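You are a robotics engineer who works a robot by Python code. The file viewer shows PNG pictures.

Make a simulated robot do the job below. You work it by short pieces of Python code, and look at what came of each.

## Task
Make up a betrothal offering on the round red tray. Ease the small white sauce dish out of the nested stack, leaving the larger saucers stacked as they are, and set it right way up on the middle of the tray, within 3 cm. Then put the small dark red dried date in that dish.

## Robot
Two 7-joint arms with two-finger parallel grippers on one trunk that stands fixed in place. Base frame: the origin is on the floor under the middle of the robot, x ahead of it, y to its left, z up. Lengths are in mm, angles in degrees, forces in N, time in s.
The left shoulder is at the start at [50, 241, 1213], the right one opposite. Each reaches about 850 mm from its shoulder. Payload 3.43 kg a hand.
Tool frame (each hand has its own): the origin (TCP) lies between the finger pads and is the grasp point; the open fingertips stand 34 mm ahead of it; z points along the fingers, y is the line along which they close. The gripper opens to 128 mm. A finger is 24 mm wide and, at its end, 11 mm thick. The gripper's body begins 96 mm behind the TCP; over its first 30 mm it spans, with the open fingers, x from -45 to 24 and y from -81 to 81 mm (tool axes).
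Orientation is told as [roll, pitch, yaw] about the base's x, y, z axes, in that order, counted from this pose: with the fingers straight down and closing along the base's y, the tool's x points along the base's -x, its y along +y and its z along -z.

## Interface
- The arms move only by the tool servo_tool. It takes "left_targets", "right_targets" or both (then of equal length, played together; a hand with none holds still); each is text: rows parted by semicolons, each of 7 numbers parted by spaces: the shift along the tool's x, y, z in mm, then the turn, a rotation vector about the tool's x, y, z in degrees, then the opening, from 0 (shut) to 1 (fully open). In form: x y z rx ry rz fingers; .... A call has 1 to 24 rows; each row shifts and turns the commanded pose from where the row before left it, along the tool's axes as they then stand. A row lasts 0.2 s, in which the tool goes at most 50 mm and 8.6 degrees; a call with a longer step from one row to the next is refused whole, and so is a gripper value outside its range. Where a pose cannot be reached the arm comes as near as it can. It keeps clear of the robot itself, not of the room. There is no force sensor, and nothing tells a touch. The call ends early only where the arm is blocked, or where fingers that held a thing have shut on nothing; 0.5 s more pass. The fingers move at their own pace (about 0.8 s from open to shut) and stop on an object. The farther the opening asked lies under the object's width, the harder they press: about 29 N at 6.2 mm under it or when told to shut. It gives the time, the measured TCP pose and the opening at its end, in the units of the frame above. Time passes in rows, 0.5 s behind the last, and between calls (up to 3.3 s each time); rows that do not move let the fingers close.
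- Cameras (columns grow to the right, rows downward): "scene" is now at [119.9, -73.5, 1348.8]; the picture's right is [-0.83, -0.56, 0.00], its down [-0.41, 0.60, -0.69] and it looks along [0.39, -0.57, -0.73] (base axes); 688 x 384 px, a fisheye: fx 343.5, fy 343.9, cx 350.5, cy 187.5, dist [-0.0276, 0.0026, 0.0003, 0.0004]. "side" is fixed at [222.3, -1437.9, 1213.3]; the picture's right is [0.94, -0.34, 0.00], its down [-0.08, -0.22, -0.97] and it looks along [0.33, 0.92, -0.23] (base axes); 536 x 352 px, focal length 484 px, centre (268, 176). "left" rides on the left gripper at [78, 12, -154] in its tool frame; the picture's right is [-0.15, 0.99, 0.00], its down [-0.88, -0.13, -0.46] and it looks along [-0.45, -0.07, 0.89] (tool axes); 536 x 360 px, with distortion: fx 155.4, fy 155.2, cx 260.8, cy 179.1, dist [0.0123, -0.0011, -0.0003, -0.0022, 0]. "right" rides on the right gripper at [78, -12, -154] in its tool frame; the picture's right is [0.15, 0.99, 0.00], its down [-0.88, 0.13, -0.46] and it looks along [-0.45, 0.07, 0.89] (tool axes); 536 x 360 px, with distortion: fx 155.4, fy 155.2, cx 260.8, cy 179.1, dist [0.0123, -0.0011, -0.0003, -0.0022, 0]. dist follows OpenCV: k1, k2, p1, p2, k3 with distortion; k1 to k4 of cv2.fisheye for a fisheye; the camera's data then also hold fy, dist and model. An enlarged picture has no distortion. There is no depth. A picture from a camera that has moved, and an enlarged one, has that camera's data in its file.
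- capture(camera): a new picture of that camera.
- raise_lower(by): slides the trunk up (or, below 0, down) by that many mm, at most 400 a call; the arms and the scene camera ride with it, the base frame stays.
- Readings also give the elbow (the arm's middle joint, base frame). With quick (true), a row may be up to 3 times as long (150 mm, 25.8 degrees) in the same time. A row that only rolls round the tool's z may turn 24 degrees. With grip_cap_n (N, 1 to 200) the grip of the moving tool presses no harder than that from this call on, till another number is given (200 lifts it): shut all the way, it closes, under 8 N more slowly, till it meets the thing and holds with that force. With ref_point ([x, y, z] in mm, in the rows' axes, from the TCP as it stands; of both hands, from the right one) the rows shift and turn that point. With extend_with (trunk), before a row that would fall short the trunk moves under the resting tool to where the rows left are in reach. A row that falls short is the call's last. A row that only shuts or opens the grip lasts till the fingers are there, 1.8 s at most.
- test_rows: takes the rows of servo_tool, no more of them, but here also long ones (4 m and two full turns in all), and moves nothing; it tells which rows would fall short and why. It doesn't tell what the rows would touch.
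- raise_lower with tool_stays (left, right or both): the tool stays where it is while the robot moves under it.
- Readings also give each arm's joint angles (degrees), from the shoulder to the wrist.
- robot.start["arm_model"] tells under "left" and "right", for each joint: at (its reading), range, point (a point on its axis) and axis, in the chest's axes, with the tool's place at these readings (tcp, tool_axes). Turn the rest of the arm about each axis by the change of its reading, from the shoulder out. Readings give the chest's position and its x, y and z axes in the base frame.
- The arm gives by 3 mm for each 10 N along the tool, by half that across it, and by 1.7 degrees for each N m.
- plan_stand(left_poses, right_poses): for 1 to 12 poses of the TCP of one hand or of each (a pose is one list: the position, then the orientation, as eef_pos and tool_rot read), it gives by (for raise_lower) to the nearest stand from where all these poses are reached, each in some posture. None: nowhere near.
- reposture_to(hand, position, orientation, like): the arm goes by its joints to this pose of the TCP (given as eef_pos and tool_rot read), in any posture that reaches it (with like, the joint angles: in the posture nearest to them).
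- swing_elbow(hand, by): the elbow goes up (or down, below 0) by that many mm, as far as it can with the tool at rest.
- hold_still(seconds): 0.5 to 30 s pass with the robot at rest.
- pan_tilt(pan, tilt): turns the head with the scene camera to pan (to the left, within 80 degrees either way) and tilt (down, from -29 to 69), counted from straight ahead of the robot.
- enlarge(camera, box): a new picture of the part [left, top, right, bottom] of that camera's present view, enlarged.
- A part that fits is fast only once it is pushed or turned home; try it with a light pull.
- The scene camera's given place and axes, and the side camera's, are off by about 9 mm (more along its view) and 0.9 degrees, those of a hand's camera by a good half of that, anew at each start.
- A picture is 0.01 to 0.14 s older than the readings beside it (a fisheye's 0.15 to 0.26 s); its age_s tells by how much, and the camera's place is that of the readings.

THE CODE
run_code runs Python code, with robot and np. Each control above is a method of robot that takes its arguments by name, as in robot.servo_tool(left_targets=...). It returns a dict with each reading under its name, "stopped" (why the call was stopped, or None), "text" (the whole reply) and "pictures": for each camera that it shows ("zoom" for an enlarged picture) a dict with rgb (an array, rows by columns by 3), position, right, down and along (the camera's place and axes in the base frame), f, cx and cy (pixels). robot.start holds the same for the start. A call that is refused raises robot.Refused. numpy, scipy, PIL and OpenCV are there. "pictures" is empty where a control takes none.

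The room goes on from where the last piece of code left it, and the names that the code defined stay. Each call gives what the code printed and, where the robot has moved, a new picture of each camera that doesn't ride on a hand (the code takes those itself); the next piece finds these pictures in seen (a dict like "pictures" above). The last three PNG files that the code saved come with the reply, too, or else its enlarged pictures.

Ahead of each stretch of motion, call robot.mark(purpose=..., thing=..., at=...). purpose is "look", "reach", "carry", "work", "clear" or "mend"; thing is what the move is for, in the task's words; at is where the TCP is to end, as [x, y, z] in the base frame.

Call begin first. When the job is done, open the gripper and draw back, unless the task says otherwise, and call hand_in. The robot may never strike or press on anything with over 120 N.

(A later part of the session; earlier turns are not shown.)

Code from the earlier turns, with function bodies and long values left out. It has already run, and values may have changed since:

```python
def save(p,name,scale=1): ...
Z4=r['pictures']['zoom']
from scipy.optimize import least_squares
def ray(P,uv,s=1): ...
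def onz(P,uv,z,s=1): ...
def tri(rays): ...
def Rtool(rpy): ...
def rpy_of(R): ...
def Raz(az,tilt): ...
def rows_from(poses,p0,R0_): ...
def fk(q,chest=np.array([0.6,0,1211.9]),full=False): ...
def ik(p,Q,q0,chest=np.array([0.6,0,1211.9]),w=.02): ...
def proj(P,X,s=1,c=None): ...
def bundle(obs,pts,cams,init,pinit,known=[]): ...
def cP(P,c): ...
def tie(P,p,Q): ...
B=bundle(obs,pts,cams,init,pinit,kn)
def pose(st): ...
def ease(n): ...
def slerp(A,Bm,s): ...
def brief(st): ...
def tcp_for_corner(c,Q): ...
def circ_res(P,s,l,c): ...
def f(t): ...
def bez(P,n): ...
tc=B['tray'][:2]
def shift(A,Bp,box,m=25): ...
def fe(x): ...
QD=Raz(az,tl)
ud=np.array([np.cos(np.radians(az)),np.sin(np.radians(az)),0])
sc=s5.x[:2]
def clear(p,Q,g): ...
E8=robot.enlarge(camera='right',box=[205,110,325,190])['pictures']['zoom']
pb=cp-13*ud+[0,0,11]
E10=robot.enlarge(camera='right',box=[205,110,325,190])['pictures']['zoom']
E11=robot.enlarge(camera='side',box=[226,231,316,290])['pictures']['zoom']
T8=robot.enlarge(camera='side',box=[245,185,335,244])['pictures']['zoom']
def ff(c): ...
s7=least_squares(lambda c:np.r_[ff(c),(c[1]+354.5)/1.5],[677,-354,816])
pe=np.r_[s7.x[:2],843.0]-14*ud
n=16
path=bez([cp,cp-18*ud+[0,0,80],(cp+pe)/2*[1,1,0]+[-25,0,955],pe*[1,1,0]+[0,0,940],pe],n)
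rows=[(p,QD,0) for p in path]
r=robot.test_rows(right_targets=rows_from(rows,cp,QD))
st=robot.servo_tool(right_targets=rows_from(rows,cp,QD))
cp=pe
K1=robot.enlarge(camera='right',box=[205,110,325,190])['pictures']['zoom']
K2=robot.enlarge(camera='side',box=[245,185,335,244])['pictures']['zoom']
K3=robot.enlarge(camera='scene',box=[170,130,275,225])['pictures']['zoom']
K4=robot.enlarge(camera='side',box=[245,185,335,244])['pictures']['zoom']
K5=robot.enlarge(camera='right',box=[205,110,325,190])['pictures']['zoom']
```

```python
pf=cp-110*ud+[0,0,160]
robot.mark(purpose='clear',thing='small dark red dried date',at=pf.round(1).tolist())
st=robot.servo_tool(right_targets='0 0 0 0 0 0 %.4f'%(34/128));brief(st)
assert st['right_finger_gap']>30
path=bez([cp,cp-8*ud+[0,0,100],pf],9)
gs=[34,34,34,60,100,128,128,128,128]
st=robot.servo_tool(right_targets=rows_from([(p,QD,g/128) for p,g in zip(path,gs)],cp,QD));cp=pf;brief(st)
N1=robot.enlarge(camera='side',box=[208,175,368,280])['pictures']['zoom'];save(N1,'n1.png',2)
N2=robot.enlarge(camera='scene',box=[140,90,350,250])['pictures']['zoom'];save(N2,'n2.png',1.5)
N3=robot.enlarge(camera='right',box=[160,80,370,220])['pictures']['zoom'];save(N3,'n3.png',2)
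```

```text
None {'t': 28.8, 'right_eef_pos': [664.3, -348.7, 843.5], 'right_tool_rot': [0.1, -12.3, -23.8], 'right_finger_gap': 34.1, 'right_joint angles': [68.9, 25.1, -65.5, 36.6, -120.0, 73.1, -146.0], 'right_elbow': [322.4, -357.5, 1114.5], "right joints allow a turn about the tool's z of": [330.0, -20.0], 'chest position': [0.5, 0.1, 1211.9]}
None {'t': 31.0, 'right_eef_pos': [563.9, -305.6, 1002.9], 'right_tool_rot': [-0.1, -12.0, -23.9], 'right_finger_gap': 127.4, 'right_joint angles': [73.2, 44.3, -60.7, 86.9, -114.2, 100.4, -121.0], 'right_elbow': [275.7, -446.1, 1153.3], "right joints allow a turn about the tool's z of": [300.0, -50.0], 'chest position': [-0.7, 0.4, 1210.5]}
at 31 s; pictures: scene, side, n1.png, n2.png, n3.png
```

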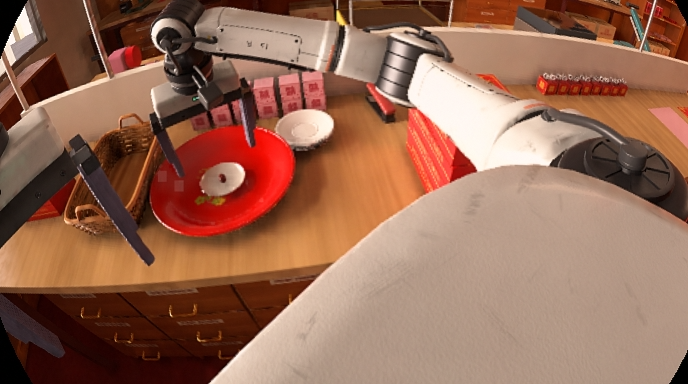

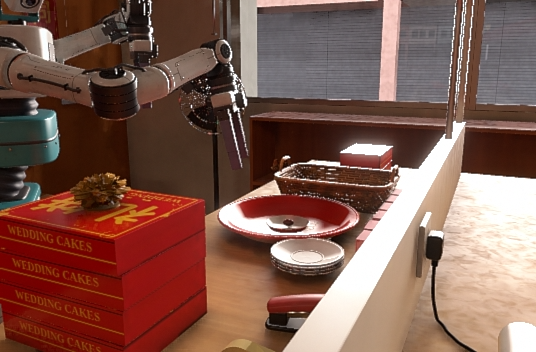

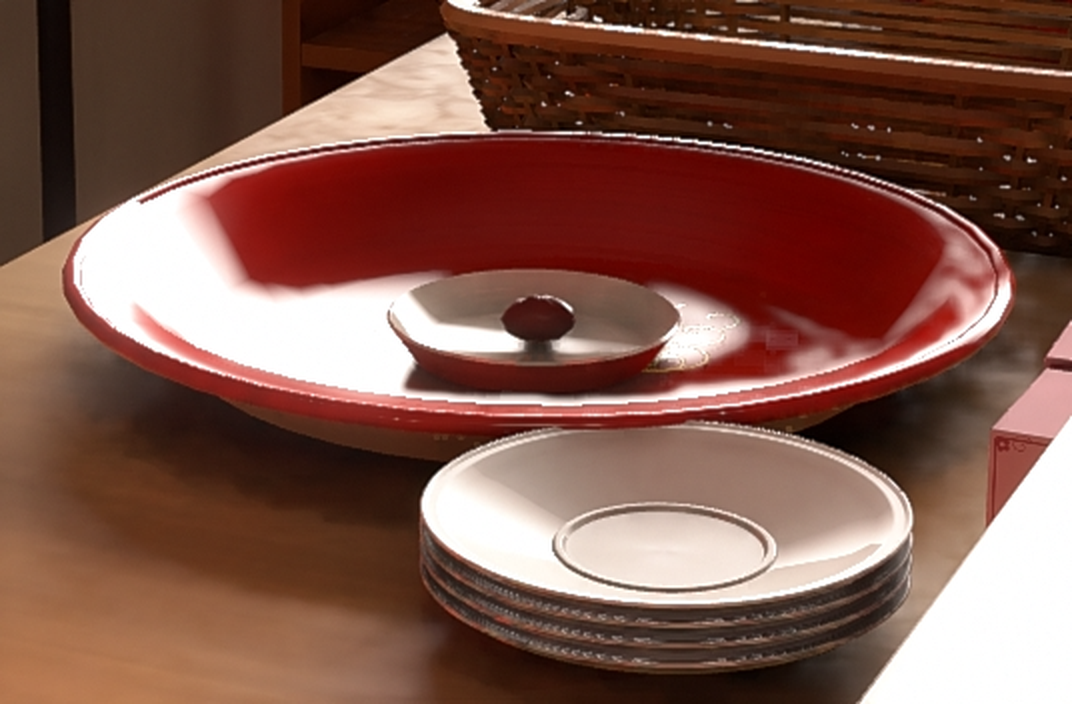

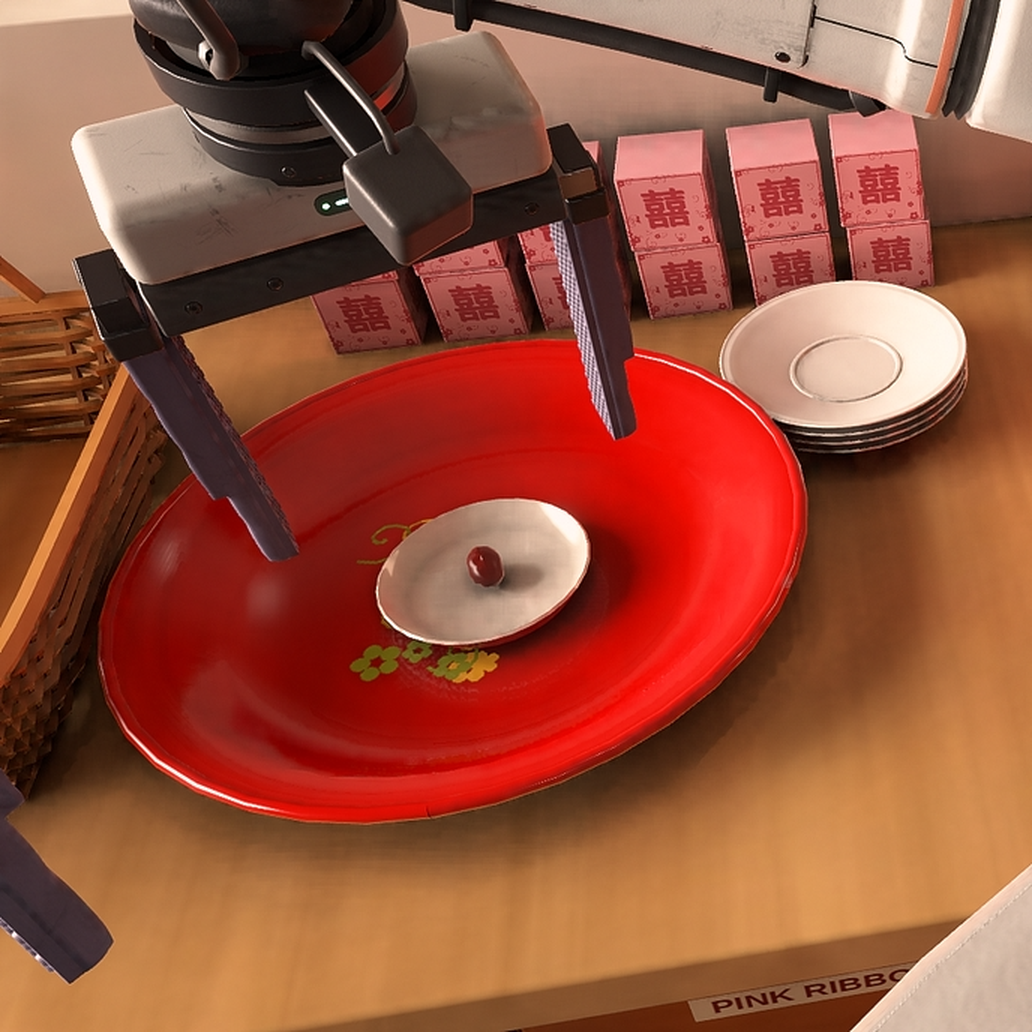

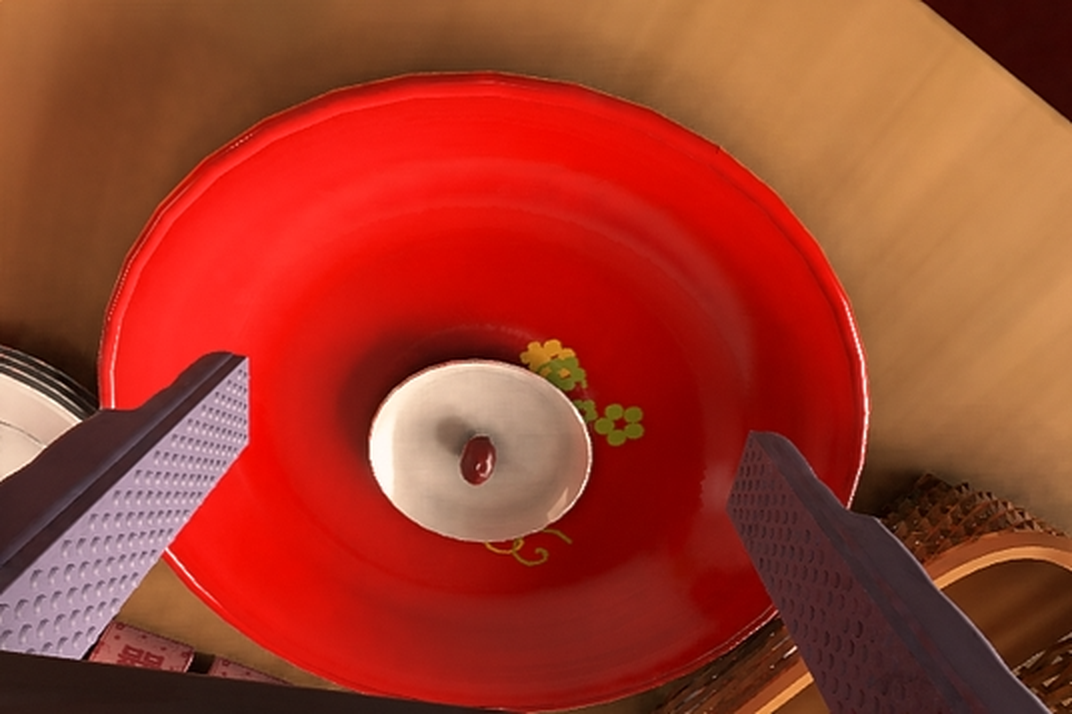

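```python
p5,Q5=pose(st);tie(N3,p5,Q5);P=cP(N3,B['right'])
a=least_squares(lambda c:circ_res(P,2,[(368,445),(400,383),(475,359),(560,388),(593,455),(555,523),(480,542),(400,512)],np.r_[c[:2],816,c[2]]),[677,-354,55]).x
b=least_squares(lambda c:circ_res(P,2,[(97,380),(155,210),(300,103),(470,71),(700,135),(820,250),(870,420),(770,620),(550,712),(350,690),(180,580)],np.r_[c[:2],838.2,c[2]]),[677,-354,178]).x
print(a.round(1),b.round(1),np.linalg.norm(a[:2]-b[:2]).round(1))
N4=robot.enlarge(camera='side',box=[208,175,368,280])['pictures']['zoom']
print('date',shift(N1,N4,(495,288,582,345)),'saucers',shift(Z4,N4,(440,595,900,680),8),'tray',shift(Z4,N4,(55,140,380,420)))
```

```text
[ 678.3 -356.6   56.4] [ 679.5 -355.1  178.5] 1.9
date (array([0, 0]), 1.0) saucers (array([0, 0]), 0.93) tray (array([0, 0]), 1.0)
at 31 s; pictures: 109_zoom.png
```

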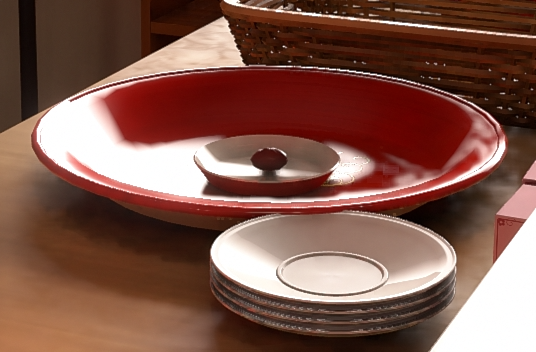

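Request:
hand_in()

```text
Handed in.
```

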